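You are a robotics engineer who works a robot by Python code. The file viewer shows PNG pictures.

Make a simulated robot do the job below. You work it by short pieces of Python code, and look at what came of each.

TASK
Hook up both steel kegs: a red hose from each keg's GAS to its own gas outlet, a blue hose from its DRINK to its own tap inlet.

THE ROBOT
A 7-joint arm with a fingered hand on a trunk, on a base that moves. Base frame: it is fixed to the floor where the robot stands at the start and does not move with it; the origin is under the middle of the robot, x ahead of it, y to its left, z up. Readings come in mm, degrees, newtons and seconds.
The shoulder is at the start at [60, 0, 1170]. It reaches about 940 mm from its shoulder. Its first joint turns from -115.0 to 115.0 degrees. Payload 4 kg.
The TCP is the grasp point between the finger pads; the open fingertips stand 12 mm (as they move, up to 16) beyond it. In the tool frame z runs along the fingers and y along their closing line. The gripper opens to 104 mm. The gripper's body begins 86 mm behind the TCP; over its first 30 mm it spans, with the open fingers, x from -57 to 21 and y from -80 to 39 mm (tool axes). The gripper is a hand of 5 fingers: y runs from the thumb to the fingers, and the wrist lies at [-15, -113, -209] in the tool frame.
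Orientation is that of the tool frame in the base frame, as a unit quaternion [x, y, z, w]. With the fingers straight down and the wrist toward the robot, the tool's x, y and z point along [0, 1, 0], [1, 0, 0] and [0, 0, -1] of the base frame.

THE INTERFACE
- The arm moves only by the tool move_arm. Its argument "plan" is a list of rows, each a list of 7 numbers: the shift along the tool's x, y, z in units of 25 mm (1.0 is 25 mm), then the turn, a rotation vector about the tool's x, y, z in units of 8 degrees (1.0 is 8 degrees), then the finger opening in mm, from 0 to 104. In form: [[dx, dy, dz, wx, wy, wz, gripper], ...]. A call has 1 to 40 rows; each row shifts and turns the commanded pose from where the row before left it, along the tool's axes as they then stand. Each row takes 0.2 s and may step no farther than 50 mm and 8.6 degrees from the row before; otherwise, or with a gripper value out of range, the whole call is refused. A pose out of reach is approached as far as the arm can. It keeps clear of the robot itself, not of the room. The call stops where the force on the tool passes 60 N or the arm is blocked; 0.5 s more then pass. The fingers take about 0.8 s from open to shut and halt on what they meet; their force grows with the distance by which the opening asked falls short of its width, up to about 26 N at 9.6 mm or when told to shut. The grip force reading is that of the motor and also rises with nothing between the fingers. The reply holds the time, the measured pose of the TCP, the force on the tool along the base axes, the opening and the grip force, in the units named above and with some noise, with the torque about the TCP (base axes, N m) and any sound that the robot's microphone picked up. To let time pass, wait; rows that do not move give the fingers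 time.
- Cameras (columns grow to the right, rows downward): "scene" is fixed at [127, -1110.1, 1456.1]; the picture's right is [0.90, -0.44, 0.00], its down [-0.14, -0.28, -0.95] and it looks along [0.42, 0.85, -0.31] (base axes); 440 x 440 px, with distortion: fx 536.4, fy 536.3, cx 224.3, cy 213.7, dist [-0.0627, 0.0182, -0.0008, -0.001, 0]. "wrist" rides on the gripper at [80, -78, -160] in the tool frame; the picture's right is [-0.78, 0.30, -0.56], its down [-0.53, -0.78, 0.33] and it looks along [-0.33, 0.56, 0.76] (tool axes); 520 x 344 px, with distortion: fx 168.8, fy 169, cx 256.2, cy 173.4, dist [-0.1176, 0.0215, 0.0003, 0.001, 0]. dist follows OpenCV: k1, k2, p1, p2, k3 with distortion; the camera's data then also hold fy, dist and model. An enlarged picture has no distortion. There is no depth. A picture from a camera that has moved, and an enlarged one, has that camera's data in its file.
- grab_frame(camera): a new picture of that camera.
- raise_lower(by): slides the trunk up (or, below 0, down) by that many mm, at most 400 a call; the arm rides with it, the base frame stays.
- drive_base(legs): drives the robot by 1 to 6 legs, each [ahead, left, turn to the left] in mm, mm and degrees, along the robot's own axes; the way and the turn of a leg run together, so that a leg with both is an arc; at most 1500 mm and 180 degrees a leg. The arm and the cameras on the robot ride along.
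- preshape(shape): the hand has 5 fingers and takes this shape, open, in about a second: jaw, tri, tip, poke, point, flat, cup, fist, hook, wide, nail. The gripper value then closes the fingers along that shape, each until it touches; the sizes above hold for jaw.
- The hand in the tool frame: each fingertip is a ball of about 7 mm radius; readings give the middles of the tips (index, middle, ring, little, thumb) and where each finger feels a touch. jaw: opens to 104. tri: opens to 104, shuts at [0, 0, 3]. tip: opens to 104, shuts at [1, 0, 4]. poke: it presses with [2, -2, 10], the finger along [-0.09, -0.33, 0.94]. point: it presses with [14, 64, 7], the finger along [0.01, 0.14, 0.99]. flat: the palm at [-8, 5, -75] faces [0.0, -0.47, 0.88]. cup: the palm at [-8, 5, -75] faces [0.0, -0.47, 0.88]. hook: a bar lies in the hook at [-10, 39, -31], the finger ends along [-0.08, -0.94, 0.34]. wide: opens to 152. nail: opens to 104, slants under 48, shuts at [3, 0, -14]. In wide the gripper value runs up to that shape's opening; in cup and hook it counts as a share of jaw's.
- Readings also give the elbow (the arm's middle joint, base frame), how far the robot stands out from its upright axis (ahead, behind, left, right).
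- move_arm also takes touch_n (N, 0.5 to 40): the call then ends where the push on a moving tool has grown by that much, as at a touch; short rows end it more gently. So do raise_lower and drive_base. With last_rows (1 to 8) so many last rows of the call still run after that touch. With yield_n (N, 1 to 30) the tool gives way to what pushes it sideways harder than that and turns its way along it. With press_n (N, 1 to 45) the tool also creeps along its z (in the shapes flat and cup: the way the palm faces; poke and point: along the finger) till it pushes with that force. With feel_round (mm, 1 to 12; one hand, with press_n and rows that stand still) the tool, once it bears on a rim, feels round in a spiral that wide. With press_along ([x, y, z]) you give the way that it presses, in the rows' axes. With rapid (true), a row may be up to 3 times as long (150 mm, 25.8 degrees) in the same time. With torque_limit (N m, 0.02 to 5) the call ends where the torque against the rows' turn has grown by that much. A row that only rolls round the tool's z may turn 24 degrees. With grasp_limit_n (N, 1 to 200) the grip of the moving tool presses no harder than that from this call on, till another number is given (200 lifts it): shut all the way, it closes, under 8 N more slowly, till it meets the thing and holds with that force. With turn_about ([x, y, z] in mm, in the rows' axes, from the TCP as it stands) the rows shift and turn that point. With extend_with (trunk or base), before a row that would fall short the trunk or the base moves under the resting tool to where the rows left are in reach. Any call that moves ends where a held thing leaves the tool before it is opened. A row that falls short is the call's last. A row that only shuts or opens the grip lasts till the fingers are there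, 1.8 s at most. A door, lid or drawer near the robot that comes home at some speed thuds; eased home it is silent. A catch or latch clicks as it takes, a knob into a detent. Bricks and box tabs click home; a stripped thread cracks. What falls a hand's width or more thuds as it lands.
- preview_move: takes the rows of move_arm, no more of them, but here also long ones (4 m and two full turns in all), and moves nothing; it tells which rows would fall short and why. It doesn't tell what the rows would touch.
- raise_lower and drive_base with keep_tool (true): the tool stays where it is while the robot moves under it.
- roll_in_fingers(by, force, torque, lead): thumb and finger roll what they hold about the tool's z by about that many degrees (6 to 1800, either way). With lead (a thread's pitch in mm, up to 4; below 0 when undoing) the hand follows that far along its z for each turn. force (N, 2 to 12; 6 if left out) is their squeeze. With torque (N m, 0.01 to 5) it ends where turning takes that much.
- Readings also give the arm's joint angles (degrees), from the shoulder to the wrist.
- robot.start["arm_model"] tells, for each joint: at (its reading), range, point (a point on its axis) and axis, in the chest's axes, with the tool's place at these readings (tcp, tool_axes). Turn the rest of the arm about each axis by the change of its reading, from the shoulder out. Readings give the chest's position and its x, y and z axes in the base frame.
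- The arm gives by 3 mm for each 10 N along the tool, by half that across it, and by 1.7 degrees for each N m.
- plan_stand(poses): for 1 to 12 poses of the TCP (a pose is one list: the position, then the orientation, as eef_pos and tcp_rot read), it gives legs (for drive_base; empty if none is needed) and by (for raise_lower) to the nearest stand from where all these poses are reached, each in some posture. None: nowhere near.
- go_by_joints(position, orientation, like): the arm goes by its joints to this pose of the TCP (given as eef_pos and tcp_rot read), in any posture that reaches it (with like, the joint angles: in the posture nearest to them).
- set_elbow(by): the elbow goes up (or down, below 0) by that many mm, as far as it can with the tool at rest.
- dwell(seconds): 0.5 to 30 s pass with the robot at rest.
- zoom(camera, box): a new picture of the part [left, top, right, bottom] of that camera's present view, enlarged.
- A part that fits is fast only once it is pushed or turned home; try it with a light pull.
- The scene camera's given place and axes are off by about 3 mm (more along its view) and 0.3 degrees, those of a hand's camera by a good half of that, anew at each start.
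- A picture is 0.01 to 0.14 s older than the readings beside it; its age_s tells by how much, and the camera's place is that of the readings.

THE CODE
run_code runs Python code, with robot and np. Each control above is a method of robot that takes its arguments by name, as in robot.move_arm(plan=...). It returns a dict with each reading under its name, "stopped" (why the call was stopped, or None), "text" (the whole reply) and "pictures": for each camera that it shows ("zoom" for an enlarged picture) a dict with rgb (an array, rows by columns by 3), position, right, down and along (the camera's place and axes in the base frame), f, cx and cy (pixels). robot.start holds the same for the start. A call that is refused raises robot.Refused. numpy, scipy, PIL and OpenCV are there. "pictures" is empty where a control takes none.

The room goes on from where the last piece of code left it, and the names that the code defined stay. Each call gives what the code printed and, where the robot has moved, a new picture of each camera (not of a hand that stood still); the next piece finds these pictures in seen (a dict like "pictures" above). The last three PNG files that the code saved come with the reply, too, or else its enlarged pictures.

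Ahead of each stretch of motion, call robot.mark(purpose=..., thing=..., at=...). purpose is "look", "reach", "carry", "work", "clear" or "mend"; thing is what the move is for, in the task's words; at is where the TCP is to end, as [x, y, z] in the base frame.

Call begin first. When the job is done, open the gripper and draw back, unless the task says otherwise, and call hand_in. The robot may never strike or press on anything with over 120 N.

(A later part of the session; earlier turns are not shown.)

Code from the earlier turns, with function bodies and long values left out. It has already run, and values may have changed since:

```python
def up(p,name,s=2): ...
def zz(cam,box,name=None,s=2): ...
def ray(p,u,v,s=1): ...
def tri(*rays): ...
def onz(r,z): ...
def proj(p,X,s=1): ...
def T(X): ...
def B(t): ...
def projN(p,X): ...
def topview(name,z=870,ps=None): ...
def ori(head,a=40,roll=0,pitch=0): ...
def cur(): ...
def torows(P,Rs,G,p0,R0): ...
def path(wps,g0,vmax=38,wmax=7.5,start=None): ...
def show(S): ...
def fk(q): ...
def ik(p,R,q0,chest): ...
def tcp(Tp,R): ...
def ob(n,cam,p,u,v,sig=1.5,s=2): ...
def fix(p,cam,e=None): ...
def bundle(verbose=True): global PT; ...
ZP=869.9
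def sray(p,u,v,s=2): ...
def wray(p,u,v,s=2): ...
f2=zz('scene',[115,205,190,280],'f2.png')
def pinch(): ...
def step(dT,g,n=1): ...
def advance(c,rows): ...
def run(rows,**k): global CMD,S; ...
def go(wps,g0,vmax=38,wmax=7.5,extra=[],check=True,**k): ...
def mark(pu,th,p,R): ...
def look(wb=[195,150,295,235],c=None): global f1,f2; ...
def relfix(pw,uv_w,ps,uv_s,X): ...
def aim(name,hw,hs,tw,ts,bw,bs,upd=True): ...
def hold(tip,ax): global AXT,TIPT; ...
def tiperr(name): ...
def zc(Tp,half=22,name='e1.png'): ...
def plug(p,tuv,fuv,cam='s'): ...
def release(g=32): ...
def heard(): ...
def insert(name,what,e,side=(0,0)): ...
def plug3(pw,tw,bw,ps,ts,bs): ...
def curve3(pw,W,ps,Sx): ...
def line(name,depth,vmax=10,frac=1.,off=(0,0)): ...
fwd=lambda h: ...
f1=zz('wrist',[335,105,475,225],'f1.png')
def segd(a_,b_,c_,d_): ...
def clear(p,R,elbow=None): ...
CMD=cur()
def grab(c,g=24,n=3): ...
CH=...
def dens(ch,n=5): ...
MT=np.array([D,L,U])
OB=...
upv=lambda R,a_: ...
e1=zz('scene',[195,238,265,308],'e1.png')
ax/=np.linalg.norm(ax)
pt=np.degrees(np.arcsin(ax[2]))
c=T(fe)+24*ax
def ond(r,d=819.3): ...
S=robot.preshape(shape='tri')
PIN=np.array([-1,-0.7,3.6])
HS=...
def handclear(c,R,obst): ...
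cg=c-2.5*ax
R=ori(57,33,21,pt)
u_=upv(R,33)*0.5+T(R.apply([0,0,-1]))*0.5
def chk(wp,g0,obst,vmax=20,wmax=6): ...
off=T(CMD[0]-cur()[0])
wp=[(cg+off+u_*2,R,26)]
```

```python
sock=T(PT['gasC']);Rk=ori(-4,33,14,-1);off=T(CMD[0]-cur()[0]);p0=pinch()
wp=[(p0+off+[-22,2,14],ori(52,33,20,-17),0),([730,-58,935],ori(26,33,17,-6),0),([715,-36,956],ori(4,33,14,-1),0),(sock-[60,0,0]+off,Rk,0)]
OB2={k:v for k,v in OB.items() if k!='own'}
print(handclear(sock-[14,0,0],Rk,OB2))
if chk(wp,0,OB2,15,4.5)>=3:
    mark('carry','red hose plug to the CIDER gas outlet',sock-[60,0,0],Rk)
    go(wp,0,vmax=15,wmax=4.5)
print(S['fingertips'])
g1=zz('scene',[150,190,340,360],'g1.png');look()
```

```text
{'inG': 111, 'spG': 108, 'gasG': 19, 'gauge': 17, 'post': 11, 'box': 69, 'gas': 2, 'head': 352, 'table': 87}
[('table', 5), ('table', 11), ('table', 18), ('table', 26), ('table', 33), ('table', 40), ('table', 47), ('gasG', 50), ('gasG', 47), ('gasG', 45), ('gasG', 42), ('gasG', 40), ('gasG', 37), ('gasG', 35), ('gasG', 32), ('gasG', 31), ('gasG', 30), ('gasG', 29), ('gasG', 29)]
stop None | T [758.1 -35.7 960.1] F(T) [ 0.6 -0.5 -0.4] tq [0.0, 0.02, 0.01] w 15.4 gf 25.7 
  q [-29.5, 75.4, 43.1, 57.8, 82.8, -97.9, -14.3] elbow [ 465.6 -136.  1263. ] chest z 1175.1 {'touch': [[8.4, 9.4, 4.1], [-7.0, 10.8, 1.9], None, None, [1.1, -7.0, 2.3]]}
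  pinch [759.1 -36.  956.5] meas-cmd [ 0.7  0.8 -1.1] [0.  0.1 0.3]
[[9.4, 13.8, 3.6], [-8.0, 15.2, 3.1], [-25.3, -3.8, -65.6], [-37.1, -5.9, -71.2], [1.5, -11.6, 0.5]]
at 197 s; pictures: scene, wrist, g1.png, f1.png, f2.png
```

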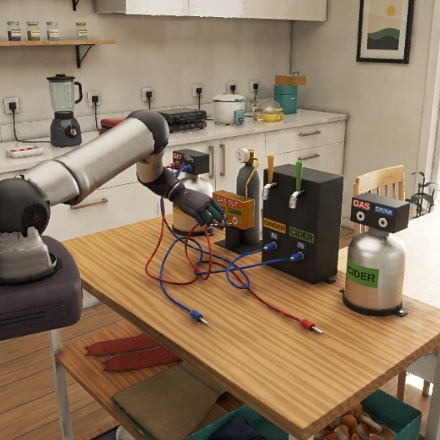

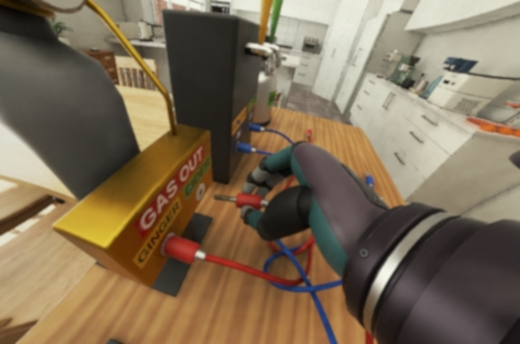

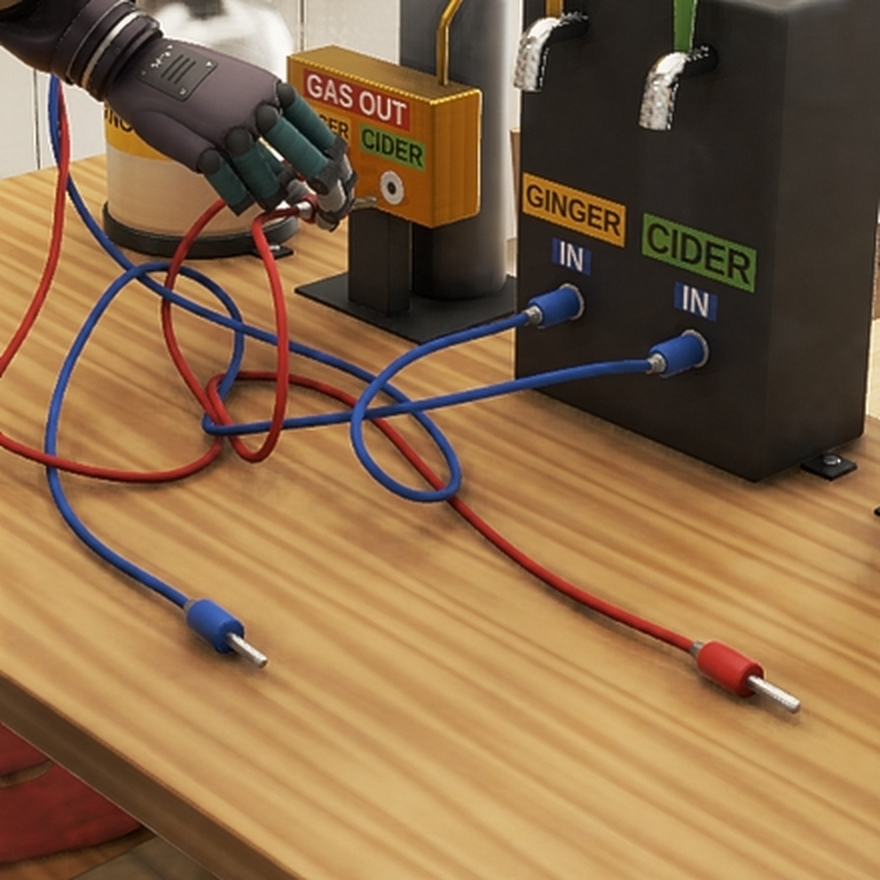

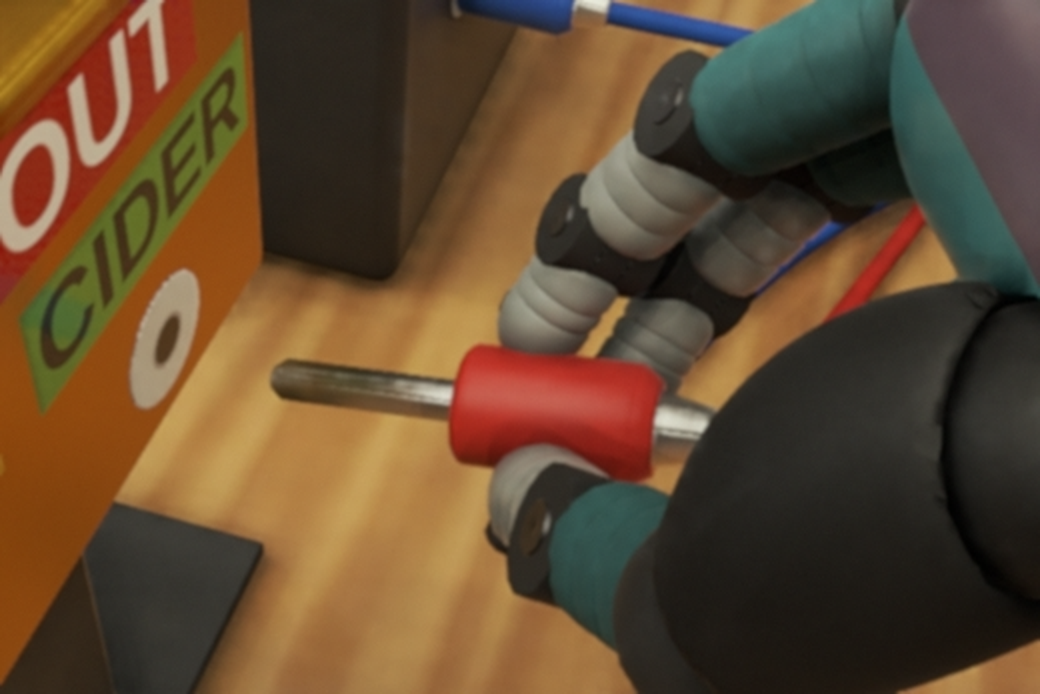

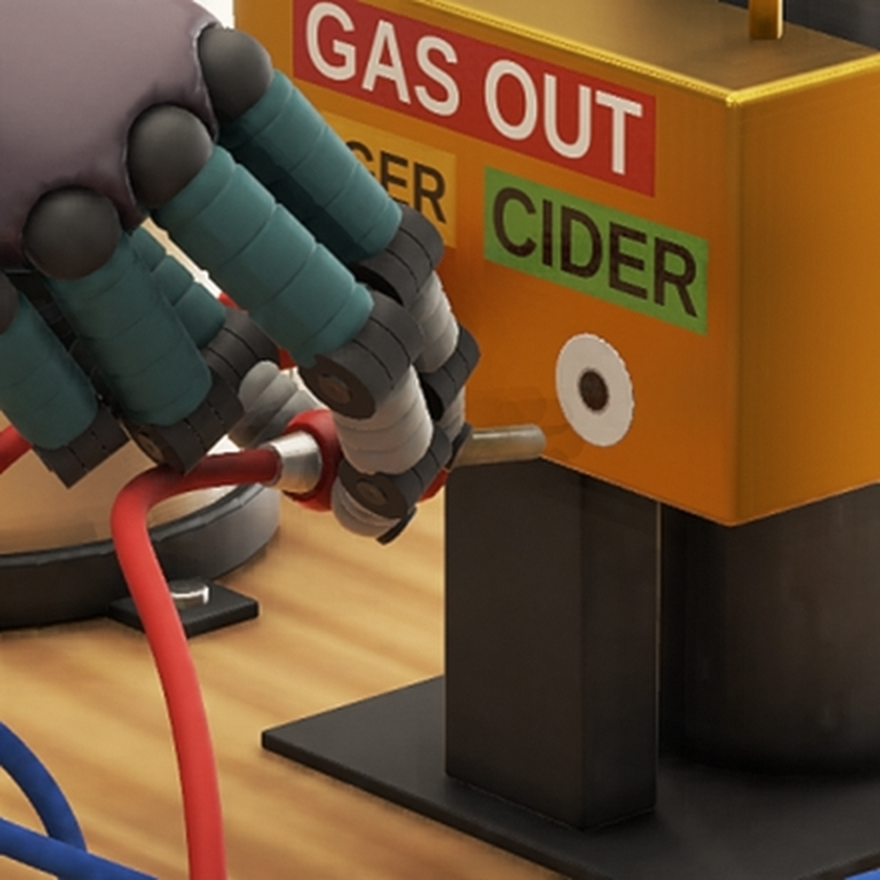

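```python
tip,ax=aim('gasC',(166,339),(594,390),(290,380),(528,442),(700,425),(277,465));hold(tip,ax)
rows=line('gasC',-5.5,frac=0.85);pe,Re=advance(cur(),rows);print(handclear(T(pe+Re.apply(PIN))+[33,0,0],Re,OB2))
run(rows);tiperr('gasC');look()
```

```text
err [-1.87, 1.42, 6.25, -0.11, 0.16, 0.08] [0.65, 1.05, -0.68, 0.01, 0.27, 0.01] rms 0.6651527251002914
hole [819.1 -34.5 959.2] tip [800.9 -36.9 954. ] [0.1, 0.1] tip-hole [-18.2  -2.4  -5.3] tip-pinch [41.8 -0.9 -2.5] yaw 2.6 pitch -9.8
{'inG': 112, 'spG': 115, 'gasG': 14, 'gauge': 15, 'post': 7, 'box': 75, 'gas': 3, 'head': 358, 'table': 83}
stop None | T [769.8 -31.  961.8] F(T) [ 0.6 -0.3 -0.3] tq [-0.02, -0.01, 0.03] w 14.7 gf 25.7 
  q [-31.6, 77.4, 41.1, 55.4, 79.9, -97.8, -6.5] elbow [ 465.9 -122.5 1248.6] chest z 1175.1 {'touch': [[7.4, 8.8, 4.3], [-6.6, 10.8, 0.9], None, None, [0.5, -6.6, 2.0]]}
  pinch [771.4 -31.3 958.3] meas-cmd [0.  1.5 1.7] [0.2 0.1 0.2]
  tip-hole [-6.1  0.6  2.7] yaw 0.3 pitch -1.5
at 198 s; pictures: scene, wrist, f1.png, f2.png
```

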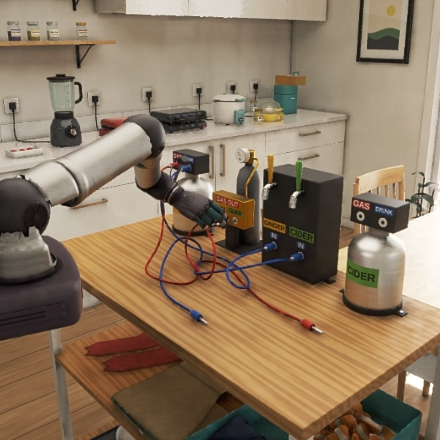

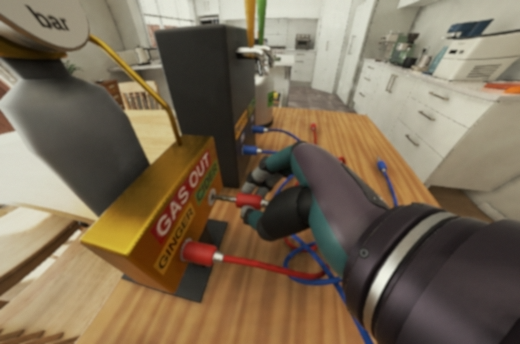

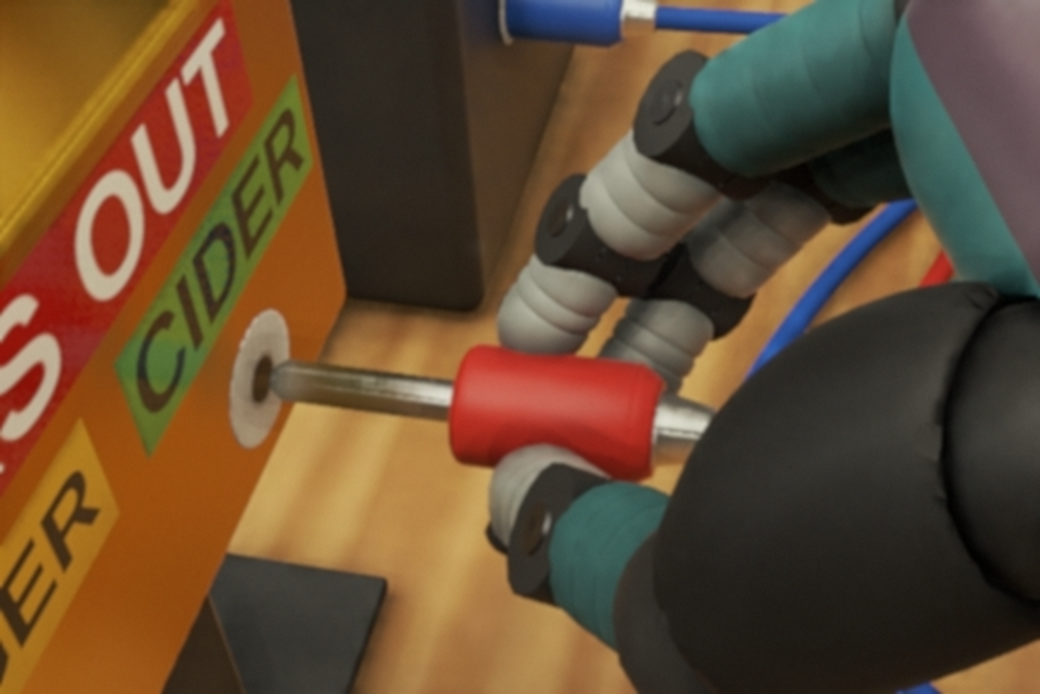

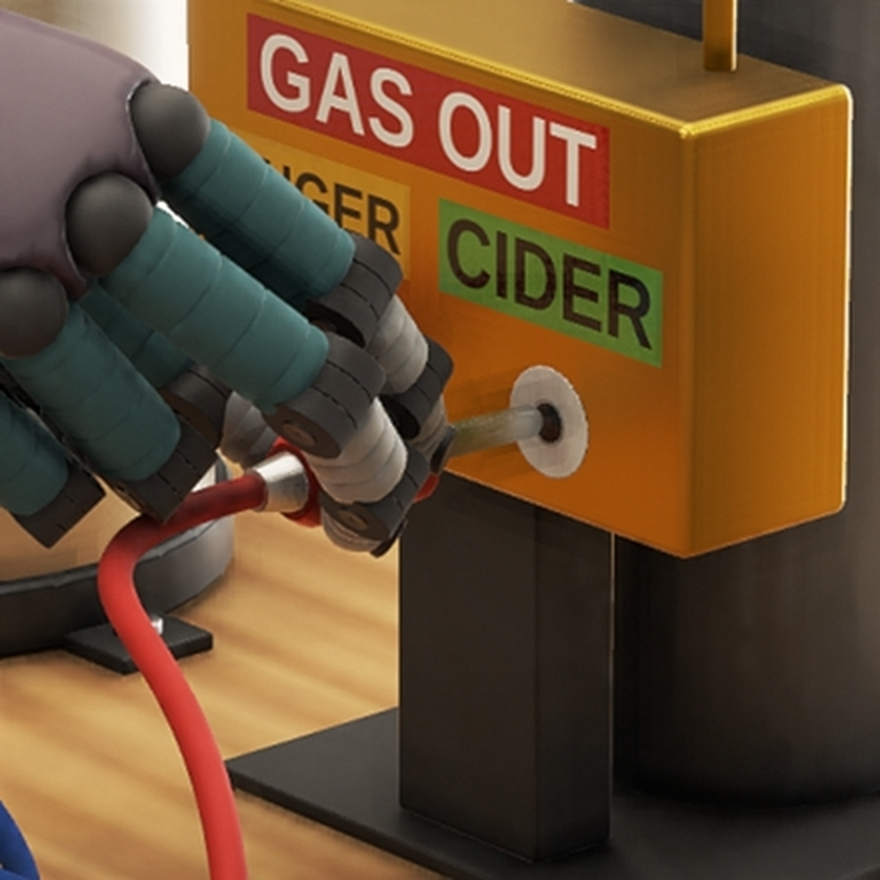

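```python
tip,ax=aim('gasC',(260,378),(549,422),(290,381),(525,423),(700,425),(262,490),upd=False);hold(tip,ax)
e=T(tip-PT['gasC'])
print(insert('gasC','red hose plug into the CIDER gas outlet',e*[1,0.9,0.9]));look()
topview('top.png')
```

```text
hole [819.1 -34.5 959.2] tip [813.9 -33.9 960. ] [0.1, 0.1] tip-hole [-5.2  0.6  0.8] tip-pinch [42.5 -2.6  1.7] yaw 0.4 pitch -1.7
stop None | T [784.4 -30.5 959.7] F(T) [-5.5 -1.1 -0.7] tq [-0.02, 0.01, -0.01] w 14.6 gf 26.1 
  q [-32.5, 79.0, 40.6, 50.6, 79.5, -96.8, -9.6] elbow [ 469.9 -114.5 1241.6] chest z 1174.7 {'touch': [[7.6, 9.9, 5.1], [-7.1, 11.4, 1.9], None, None, [-0.6, -6.9, 2.5]]}
  pinch [786.  -30.8 956.2] meas-cmd [-2.6  2.6  0.2] [0.1 0.1 0.2]
  tip-hole [ 9.4  1.1 -1.3] yaw 0.4 pitch -1.8
stop None | T [804.7 -31.2 960.5] F(T) [-27.8  -5.4  -2.5] tq [0.05, -0.06, -0.27] w 14.8 gf 26.1 
  q [-34.4, 82.3, 39.9, 41.7, 78.9, -95.6, -14.5] elbow [ 464.6 -101.7 1221.4] chest z 1175.5 {'touch': [[9.9, 10.5, 6.6], [-8.6, 10.4, 1.3], None, None, [-2.5, -6.6, 0.4]]}
  pinch [806.3 -31.6 957. ] meas-cmd [-9.9  1.9  1. ] [-0.1  0.2 -0.3]
  tip-hole [29.6 -0.1 -0.6] yaw -0.1 pitch -1.8
['heard: snap']
stop None | T [802.4 -32.  960. ] F(T) [ 5.9 -0.3 -2.5] tq [-0.03, 0.01, 0.05] w 14.4 gf 25.7 
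  q [-33.2, 80.4, 40.0, 46.6, 78.6, -95.5, -11.6] elbow [ 463.2 -111.9 1233. ] chest z 1175.3 {'touch': [[8.0, 8.7, 3.8], [-6.4, 11.1, 1.3], None, None, [0.1, -7.4, 1.4]]}
  pinch [804.  -32.3 956.6] meas-cmd [4.6 1.3 0.5] [ 0.  -0.5  0.4]
  tip-hole [27.3 -0.2 -0.6] yaw 0.6 pitch -1.2
[]
True
at 203 s; pictures: scene, wrist, f1.png, f2.png, top.png
```

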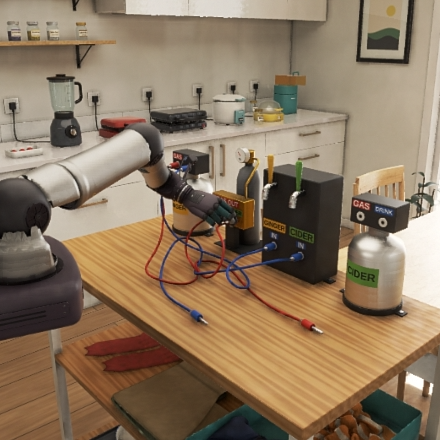

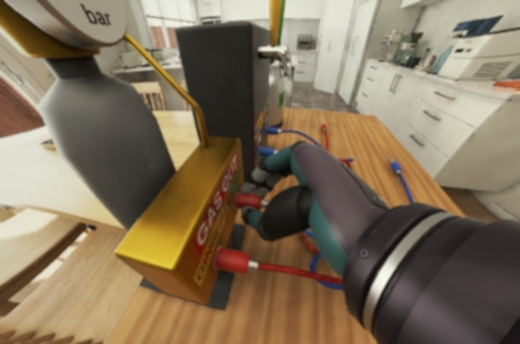

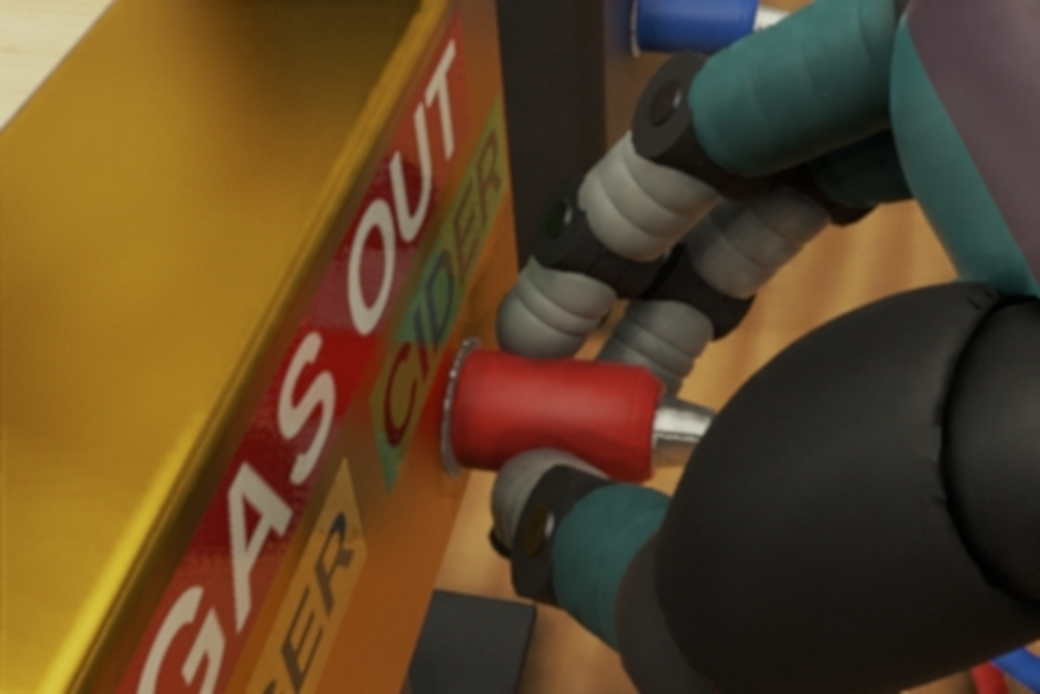

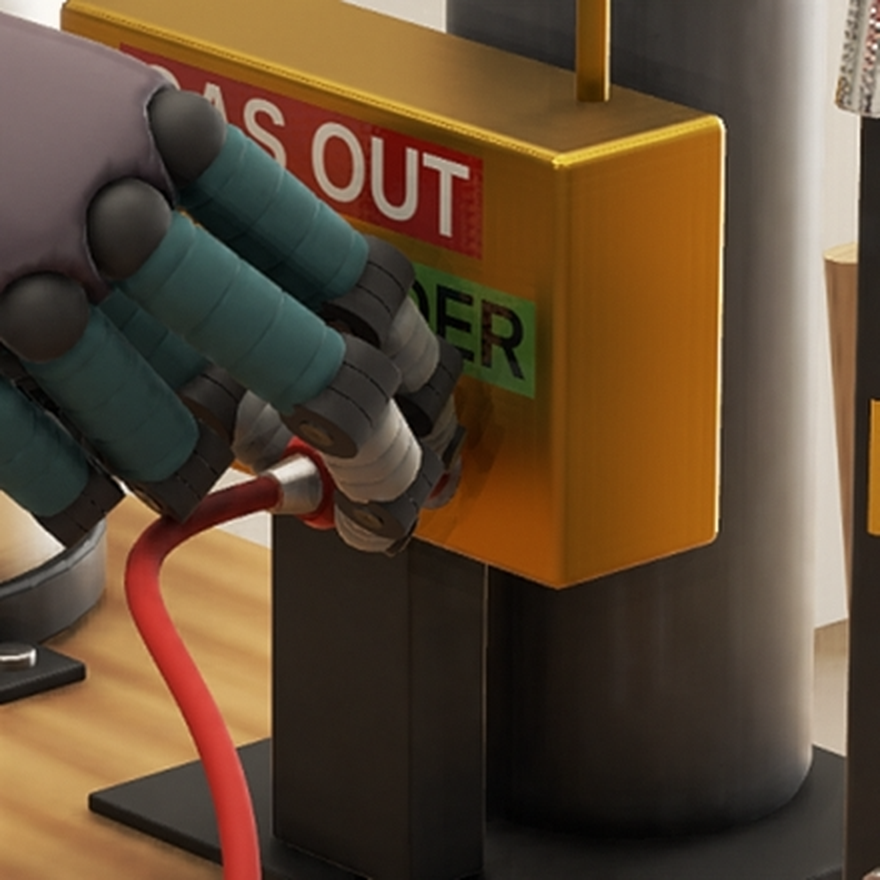

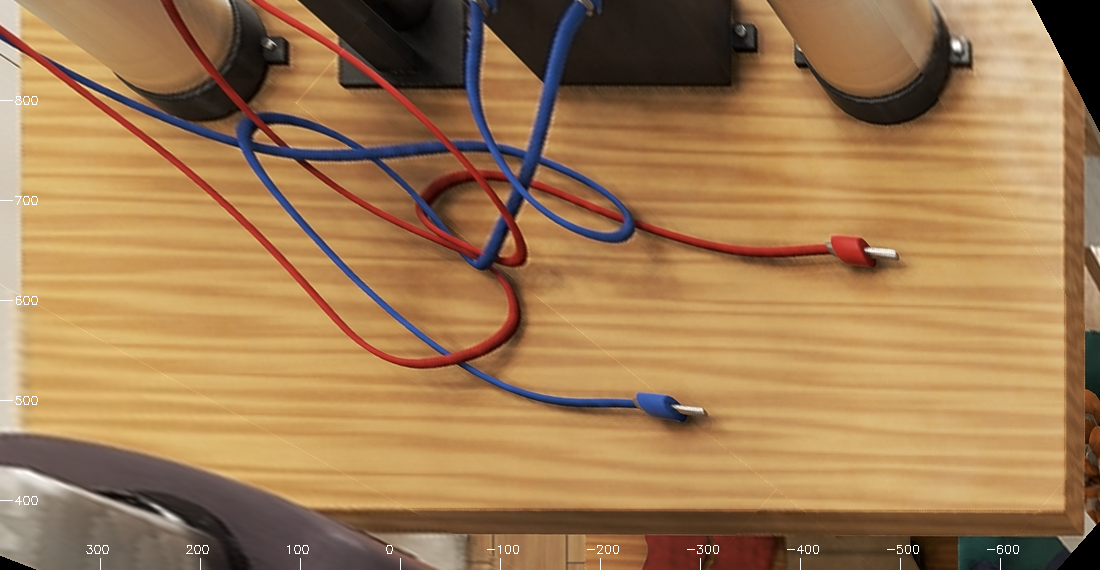

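```python
e1=zc([645,-462,870],22)
c=np.array([645.3,-457.0,ZP]);hd=-96.4
for X in (c+42*fwd(hd),c-23*fwd(hd)): print(proj(fix(e1,'s'),B(X),2))
cg=c-3*fwd(hd)+[0,0,0.4]
for a_,h_ in ((16,-93),(18,-93),(20,-93),(18,-90)):
    R=ori(h_,a_);print(a_,h_,clear(tcp(cg,R),R,np.array([465,-330,1250.])))
R=ori(-92,17)
p=pinch();Rr=CMD[1]
wp=[(p+[-26,5,26],Rr,32),([690,-90,1030],ori(-10,34,5),32),([615,-330,1020],ori(-52,25),32),(cg+[-22,-4,50],ori(-86,18),32),(cg+[-1,0,14],R,31)]
rows=path([(tcp(p_,R_),R_,g) for p_,R_,g in wp],32,36,7,start=CMD)
cl=[min(clear(*advance(CMD,rows[:k])).values(),key=lambda x:x[1]) for k in range(1,len(rows)+1)];print(cl)
print(robot.preview_move(plan=rows)['text'])
```

```text
[693.5 601.1]
[271.5 349.4]
16 -93 {'wrist': ('head', 33), 'cam': ('keg', 45), 'brk': ('keg', 56), 'back': ('keg', 82), 'fore': ('head', 33)}
18 -93 {'wrist': ('box', 35), 'cam': ('keg', 44), 'brk': ('keg', 57), 'back': ('keg', 83), 'fore': ('box', 35)}
20 -93 {'wrist': ('box', 30), 'cam': ('keg', 45), 'brk': ('keg', 58), 'back': ('keg', 85), 'fore': ('box', 30)}
18 -90 {'wrist': ('box', 34), 'cam': ('keg', 43), 'brk': ('keg', 57), 'back': ('keg', 86), 'fore': ('box', 34)}
[('gauge', 62), ('gauge', 75), ('gauge', 96), ('gauge', 110), ('gauge', 121), ('gauge', 121), ('gauge', 126), ('hG', 124), ('hG', 100), ('hG', 87), ('hG', 89), ('hC', 88), ('hC', 85), ('hC', 93), ('hC', 70), ('spC', 53), ('spC', 46), ('spC', 48), ('box', 43), ('head', 38)]
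every row is in reach
fingertips at the last pose, as now bent (base frame): [[732.0, -284.0, 889.0], [727.0, -267.0, 884.0], [736.0, -228.0, 945.0], [735.0, -215.0, 946.0], [754.0, -268.0, 888.0]]
at 203 s; pictures: scene, wrist, e1.png
```

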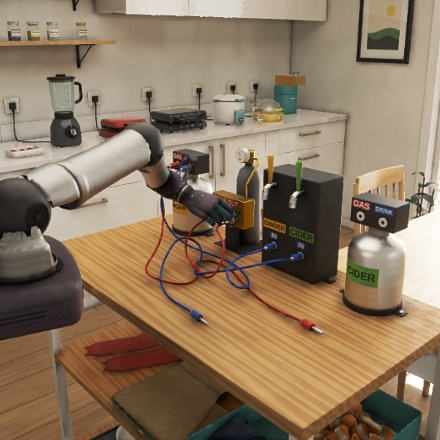

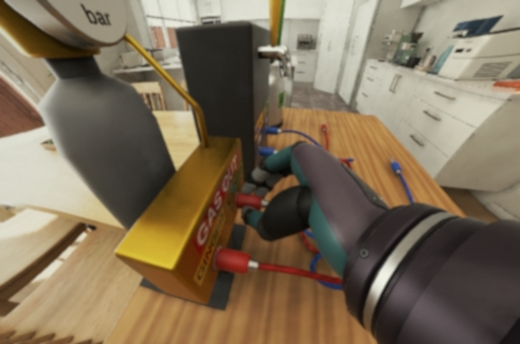

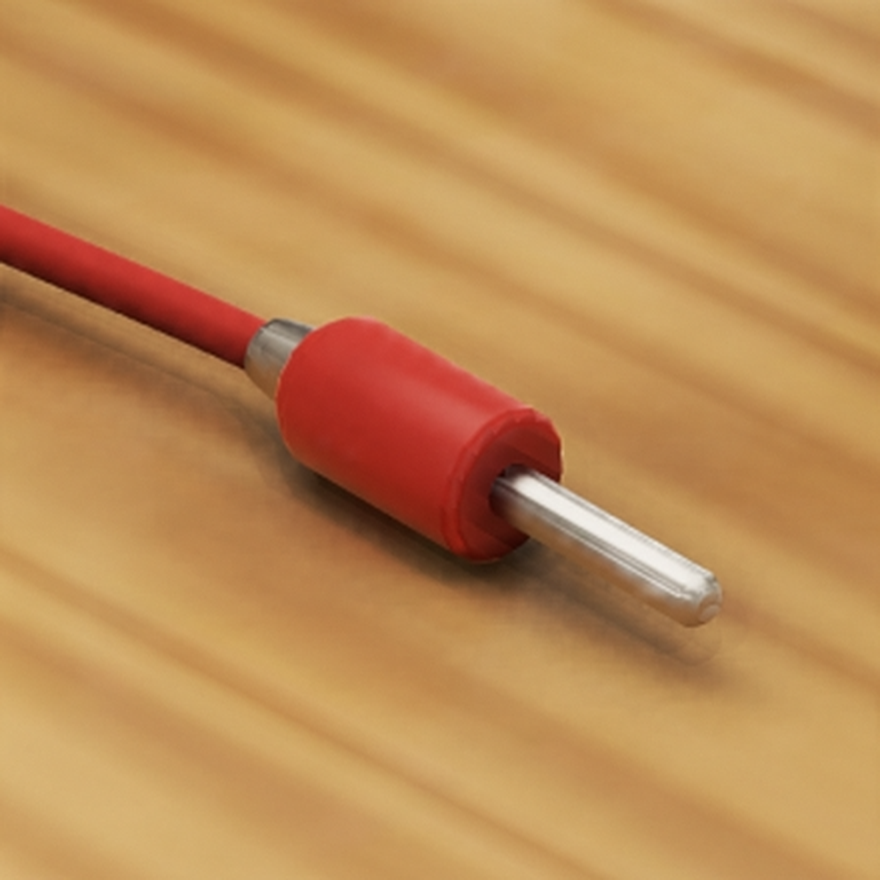

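```python
R=ori(-94,18);wp[-1]=(cg+[-1,0,12],R,31)
release(32)
mark('reach','second red hose, second plug',cg,R)
go(wp,32,vmax=36,wmax=7)
print(S['fingertips'],clear(*cur(),T(S['elbow'])))
look([195,160,295,245])
```

```text
stop None | T [800.5 -31.3 960.1] F(T) [ 0.1  1.3 -1. ] tq [-0.01, 0.0, 0.01] w 31.8 gf 0.1 
  q [-33.2, 80.5, 40.1, 46.4, 78.7, -95.6, -11.8] elbow [ 465.  -113.2 1234.1] chest z 1174.3 {}
  pinch [802.  -31.6 956.6] meas-cmd [2.7 1.9 0.6] [ 0.1 -0.2  0.3]
stop None | T [ 647.2 -451.4  886.2] F(T) [ 0.3  1.1 -1. ] tq [0.0, 0.01, 0.01] w 30.8 gf 0.0 
  q [14.4, 81.9, 42.5, 43.8, 121.8, -104.9, 12.5] elbow [ 439.4 -387.8 1226. ] chest z 1175.7 {}
  pinch [ 647.9 -451.6  882.5] meas-cmd [3.3 2.4 0.2] [-0.  -0.4  0.1]
[[9.0, 21.6, 4.4], [-8.9, 23.1, 3.6], [-24.6, -6.5, -55.9], [-35.8, -8.3, -62.5], [0.6, -24.1, 2.9]] {'wrist': ('box', 33), 'cam': ('keg', 51), 'brk': ('keg', 62), 'back': ('keg', 83), 'fore': ('box', 33)}
at 210 s; pictures: scene, wrist, f1.png, f2.png
```

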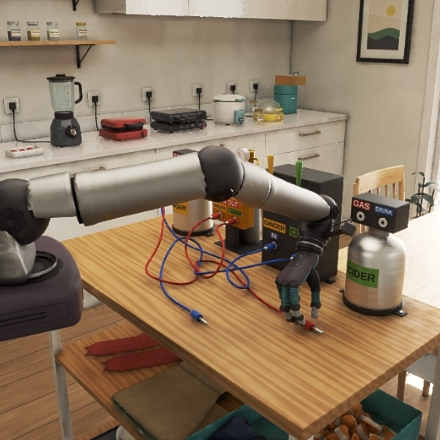

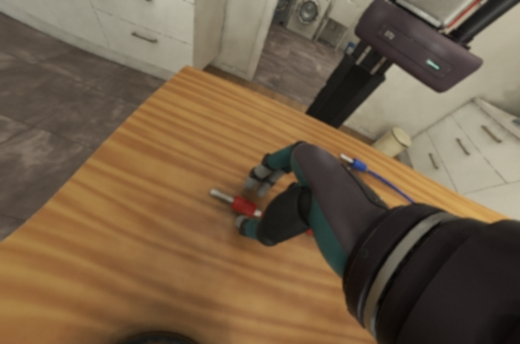

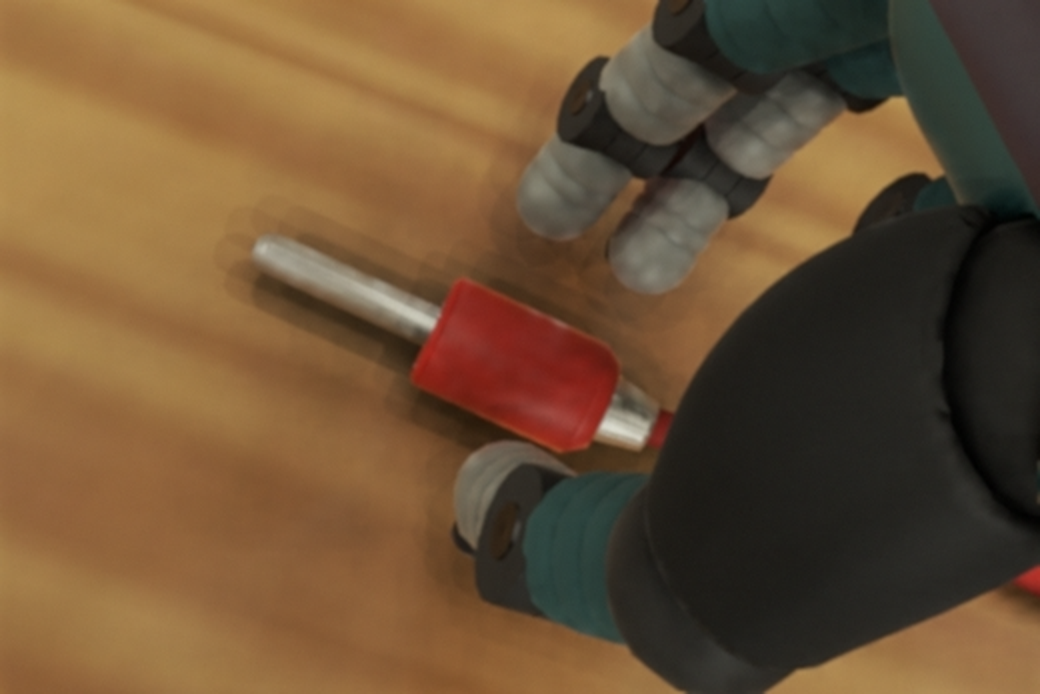

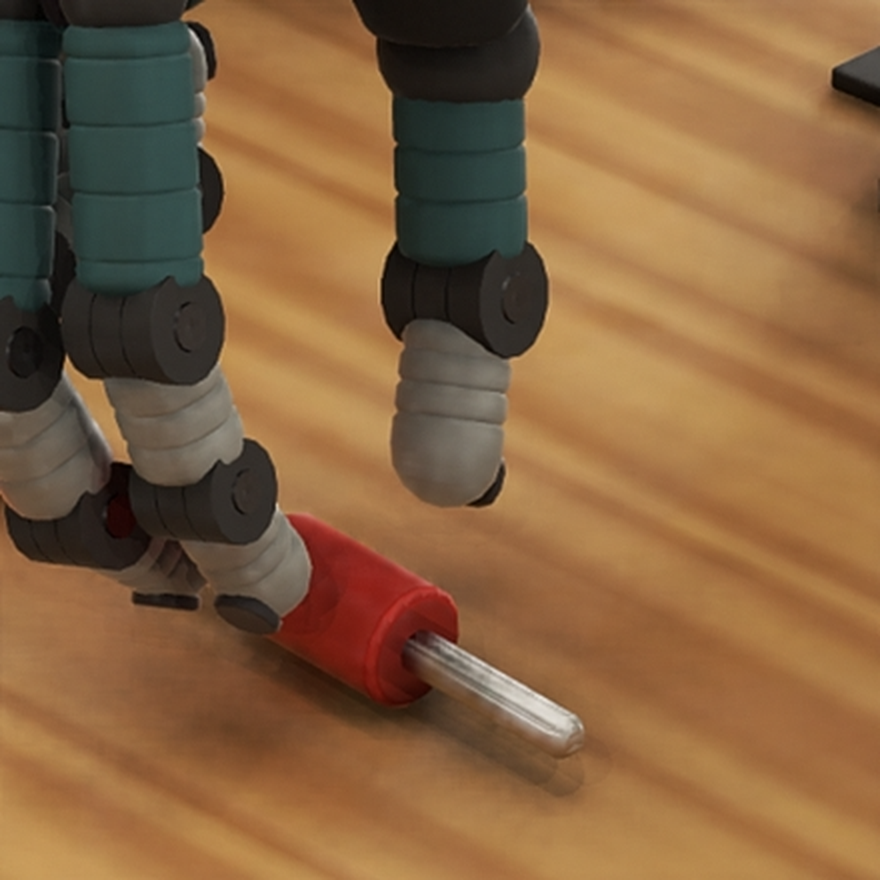

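```python
c,hd,pt=plug3(f1,(270,254),(652,427),f2,(560,732),(420,650))
cg=c-3*fwd(hd);cg[2]=ZP+0.3
def grab(c,g=27):
    d=np.array(c)-pinch()
    run(sum([step(d*k,g) for k in (.25,.35,.25,.15)],[])+[[0,0,0,0,0,0,g],[0,0,0,0,0,0,20],[0,0,0,0,0,0,15]]+[[0,0,0,0,0,0,0]]*2)
    t=S.get('touch') or [None]*5
    return all(t[i] is not None for i in (0,1,4)) and S['gripper_force']>20
if abs(c[2]-ZP)<2 and grab(cg):
    sock=T(PT['CkG']);Rk=ori(0,18,0,0);off=T(CMD[0]-cur()[0])
    wp=[(cg+off+[-14,-8,14],ori(-88,18),0),([618,-505,935],ori(-70,18),0),([672,-495,1040],ori(-28,18),0),(sock+[-100,-4,0],ori(-3,18),0),(sock-[62,0,0],Rk,0)]
    rows=path([(tcp(p_,R_),R_,g) for p_,R_,g in wp],0,20,5,start=CMD)
    cl=[min(clear(*advance(CMD,rows[:k])).values(),key=lambda x:x[1]) for k in range(1,len(rows)+1)];print(cl,clear(tcp(sock-[16,0,0],Rk),Rk))
    if min(x[1] for x in cl)>=20:
        mark('carry','red hose plug to the CIDER keg GAS',sock-[62,0,0],Rk)
        go(wp,0,vmax=20,wmax=5)
print(S['fingertips'])
g1=zz('scene',[150,180,380,360],'g1.png');look()
```

```text
tip [ 641.4 -498.2  870.1] [0.3, 0.3] len 26.5 head -95.3 pitch -0.4 centre [ 645.3 -456.4  870.3]
stop None | T [ 644.3 -455.3  875. ] F(T) [-0.4  1.1  2.2] tq [-0.01, 0.0, 0.03] w 16.7 gf 26.4 
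  q [14.5, 83.0, 42.2, 43.5, 121.4, -104.0, 12.4] elbow [ 442.5 -389.5 1217.7] chest z 1175.7 {'touch': [[8.0, 8.6, 4.6], [-9.1, 10.2, 3.4], None, None, [-0.2, -6.9, 2.8]]}
  pinch [ 645.  -455.5  871.3] meas-cmd [2.8 0.3 1.2] [-0.  -0.4  0.1]
[('box', 43), ('spC', 49), ('spC', 56), ('spC', 69), ('spC', 80), ('head', 85), ('head', 88), ('head', 91), ('head', 95), ('head', 98), ('hC', 102), ('hC', 105), ('hC', 110), ('hC', 115), ('hC', 121), ('hC', 126), ('hC', 121), ('hC', 114), ('hC', 108), ('hC', 102), ('hC', 95), ('head', 84), ('head', 77)] {'wrist': ('hC', 68), 'cam': ('hC', 92), 'brk': ('hC', 95), 'back': ('head', 42)}
stop stopped in row 10: the held thing left the tool; the commanded pose is now the measured one | T [ 623.8 -505.5  958.1] F(T) [ 0.3 -0.2 -0.8] tq [0.01, -0.02, -0.02] w 0.0 gf 8.7 
  q [25.2, 64.6, 43.1, 70.9, 109.5, -92.8, -7.5] elbow [ 382.3 -422.7 1322.5] chest z 1175.7 {}
  pinch [ 624.5 -505.3  954.4] meas-cmd [0. 0. 0.] [0. 0. 0.]
[[8.8, 6.9, 4.4], [-9.0, 4.8, 3.6], [-24.9, -7.2, -55.5], [-36.5, -7.7, -62.4], [-0.3, -5.2, 2.6]]
at 215 s; pictures: scene, wrist, g1.png, f1.png, f2.png
```

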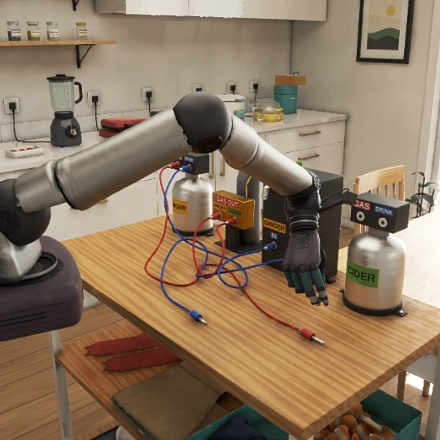

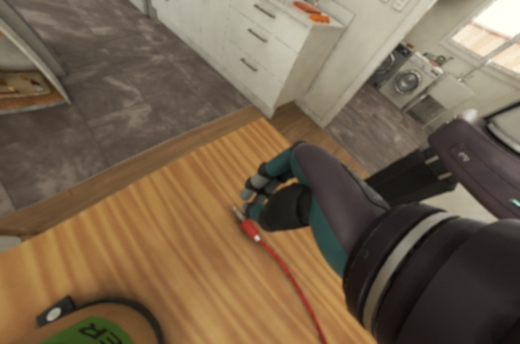

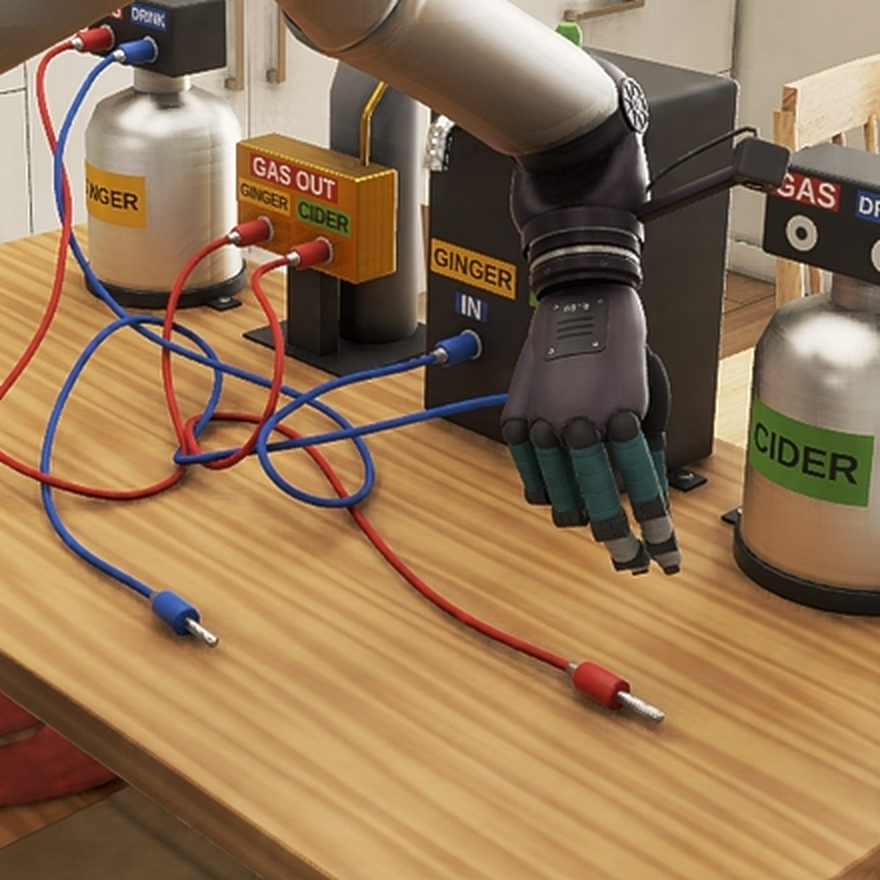

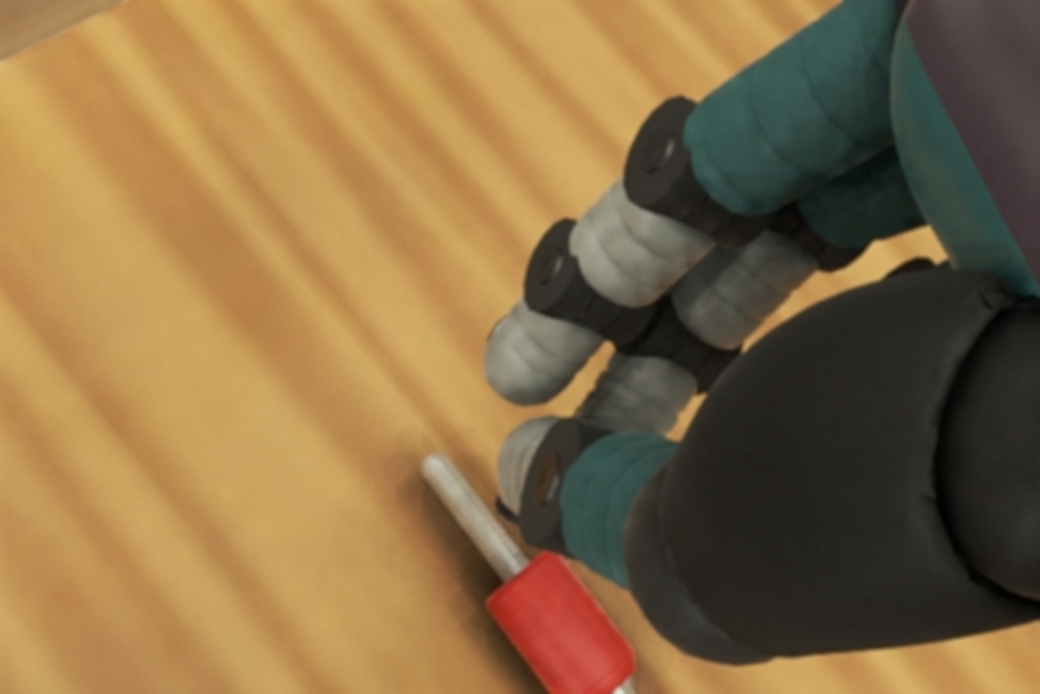

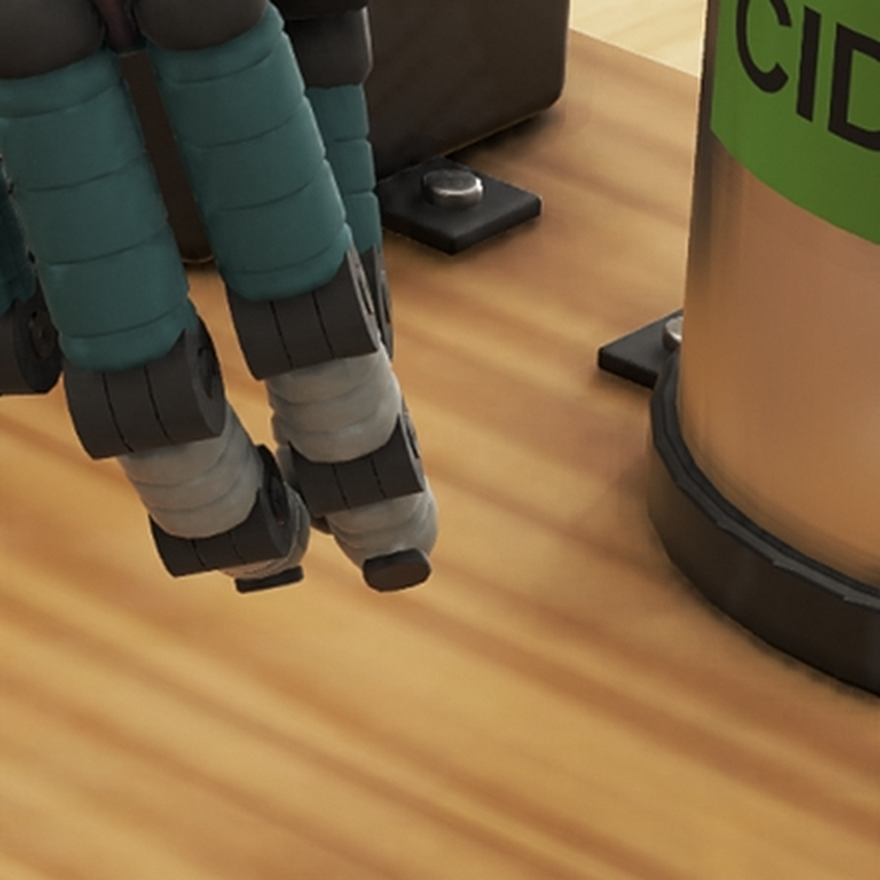

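```python
e1=zc([605,-485,870],24);f3=zz('wrist',[210,185,300,265],'f3.png')
```

```text
at 215 s; pictures: e1.png, f3.png
```

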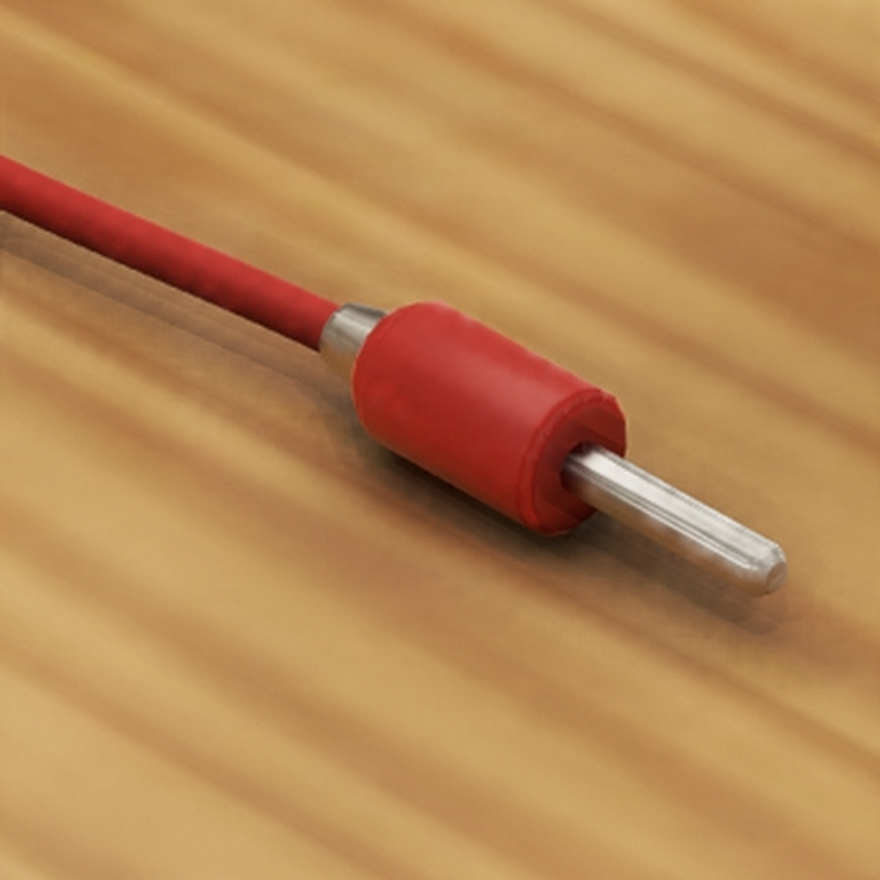

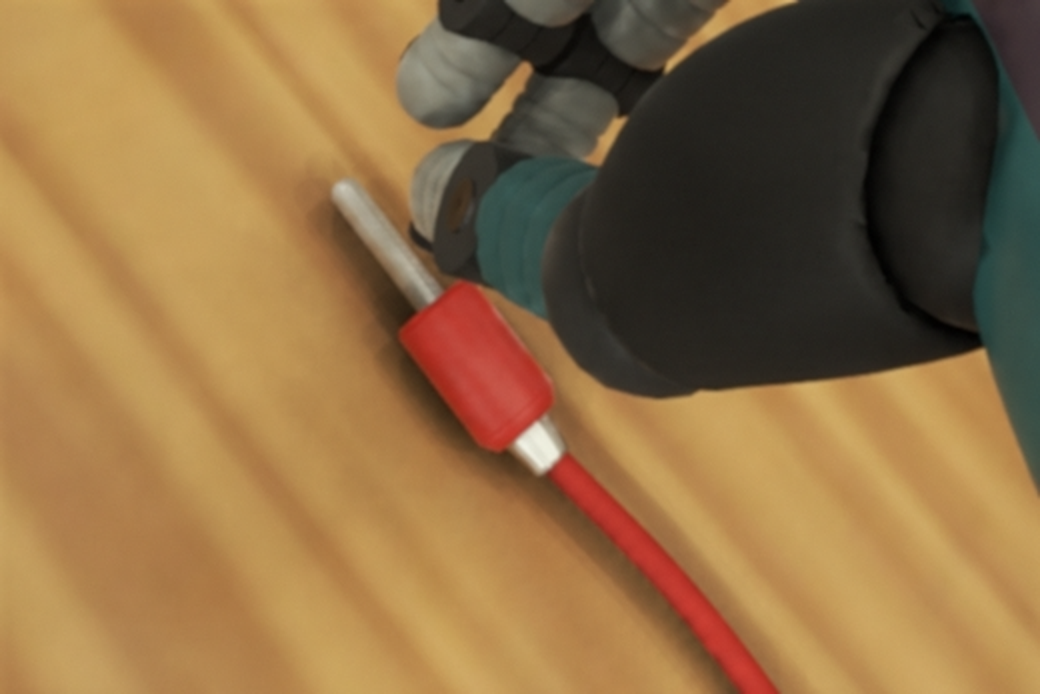

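```python
c,hd,pt=plug3(f3,(347,194),(555,464),e1,(760,568),(333,333))
PIN=np.array([0.2,-0.7,3.7]);cg=c-1*fwd(hd);cg[2]=ZP;R=ori(hd+1,38)
print(clear(tcp(cg+[0,0,20],R),R),clear(tcp(cg,R),R))
mark('mend','fallen red hose plug',cg,R)
S=robot.preshape(shape='tip')
go([(cg+[-6,-4,42],ori(hd+5,35),34),(cg+[0,0,10],R,29)],103,vmax=14,wmax=4)
d=cg+[0,0,-4.5]-pinch()
run(step(d*[1,1,0.35],28,2)+step(d*[0,0,0.65],28,6),touch_n=2.5)
look([195,160,295,245])
```

```text
tip [ 611.  -524.5  870. ] [0.3, 0.3] len 65.3 head -93.0 pitch 0.3 centre [ 613.2 -482.6  869.8]
{'wrist': ('spC', 24), 'cam': ('keg', 82), 'brk': ('keg', 96), 'back': ('keg', 118)} {'wrist': ('spC', 31), 'cam': ('keg', 73), 'brk': ('keg', 88), 'back': ('keg', 118)}
stop None | T [ 611.8 -479.   883.2] F(T) [ 0.6 -0.5  0.5] tq [-0.01, 0.01, 0.0] w 25.4 gf 0.1 
  q [13.0, 79.3, 34.9, 56.5, 113.8, -101.2, 28.3] elbow [ 445.7 -379.6 1239.9] chest z 1175.7 {}
  pinch [ 612.4 -481.4  880.4] meas-cmd [-0.9  0.1  0.5] [-0.1 -0.2 -0. ]
stop stopped in row 8: the force on the tool changed by as much as was asked; the commanded pose now lies on the row's line, as far along as the tool got | T [ 612.6 -477.3  872.2] F(T) [ 0.5  0.8 -0.1] tq [0.0, 0.01, -0.04] w 30.7 gf 0.0 
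  q [12.7, 80.5, 34.7, 55.7, 113.6, -100.7, 28.4] elbow [ 442.1 -378.2 1233. ] chest z 1175.6 {}
  pinch [ 613.3 -479.8  869.4] meas-cmd [0. 0. 0.] [0. 0. 0.]
at 221 s; pictures: scene, wrist, f1.png, f2.png
```

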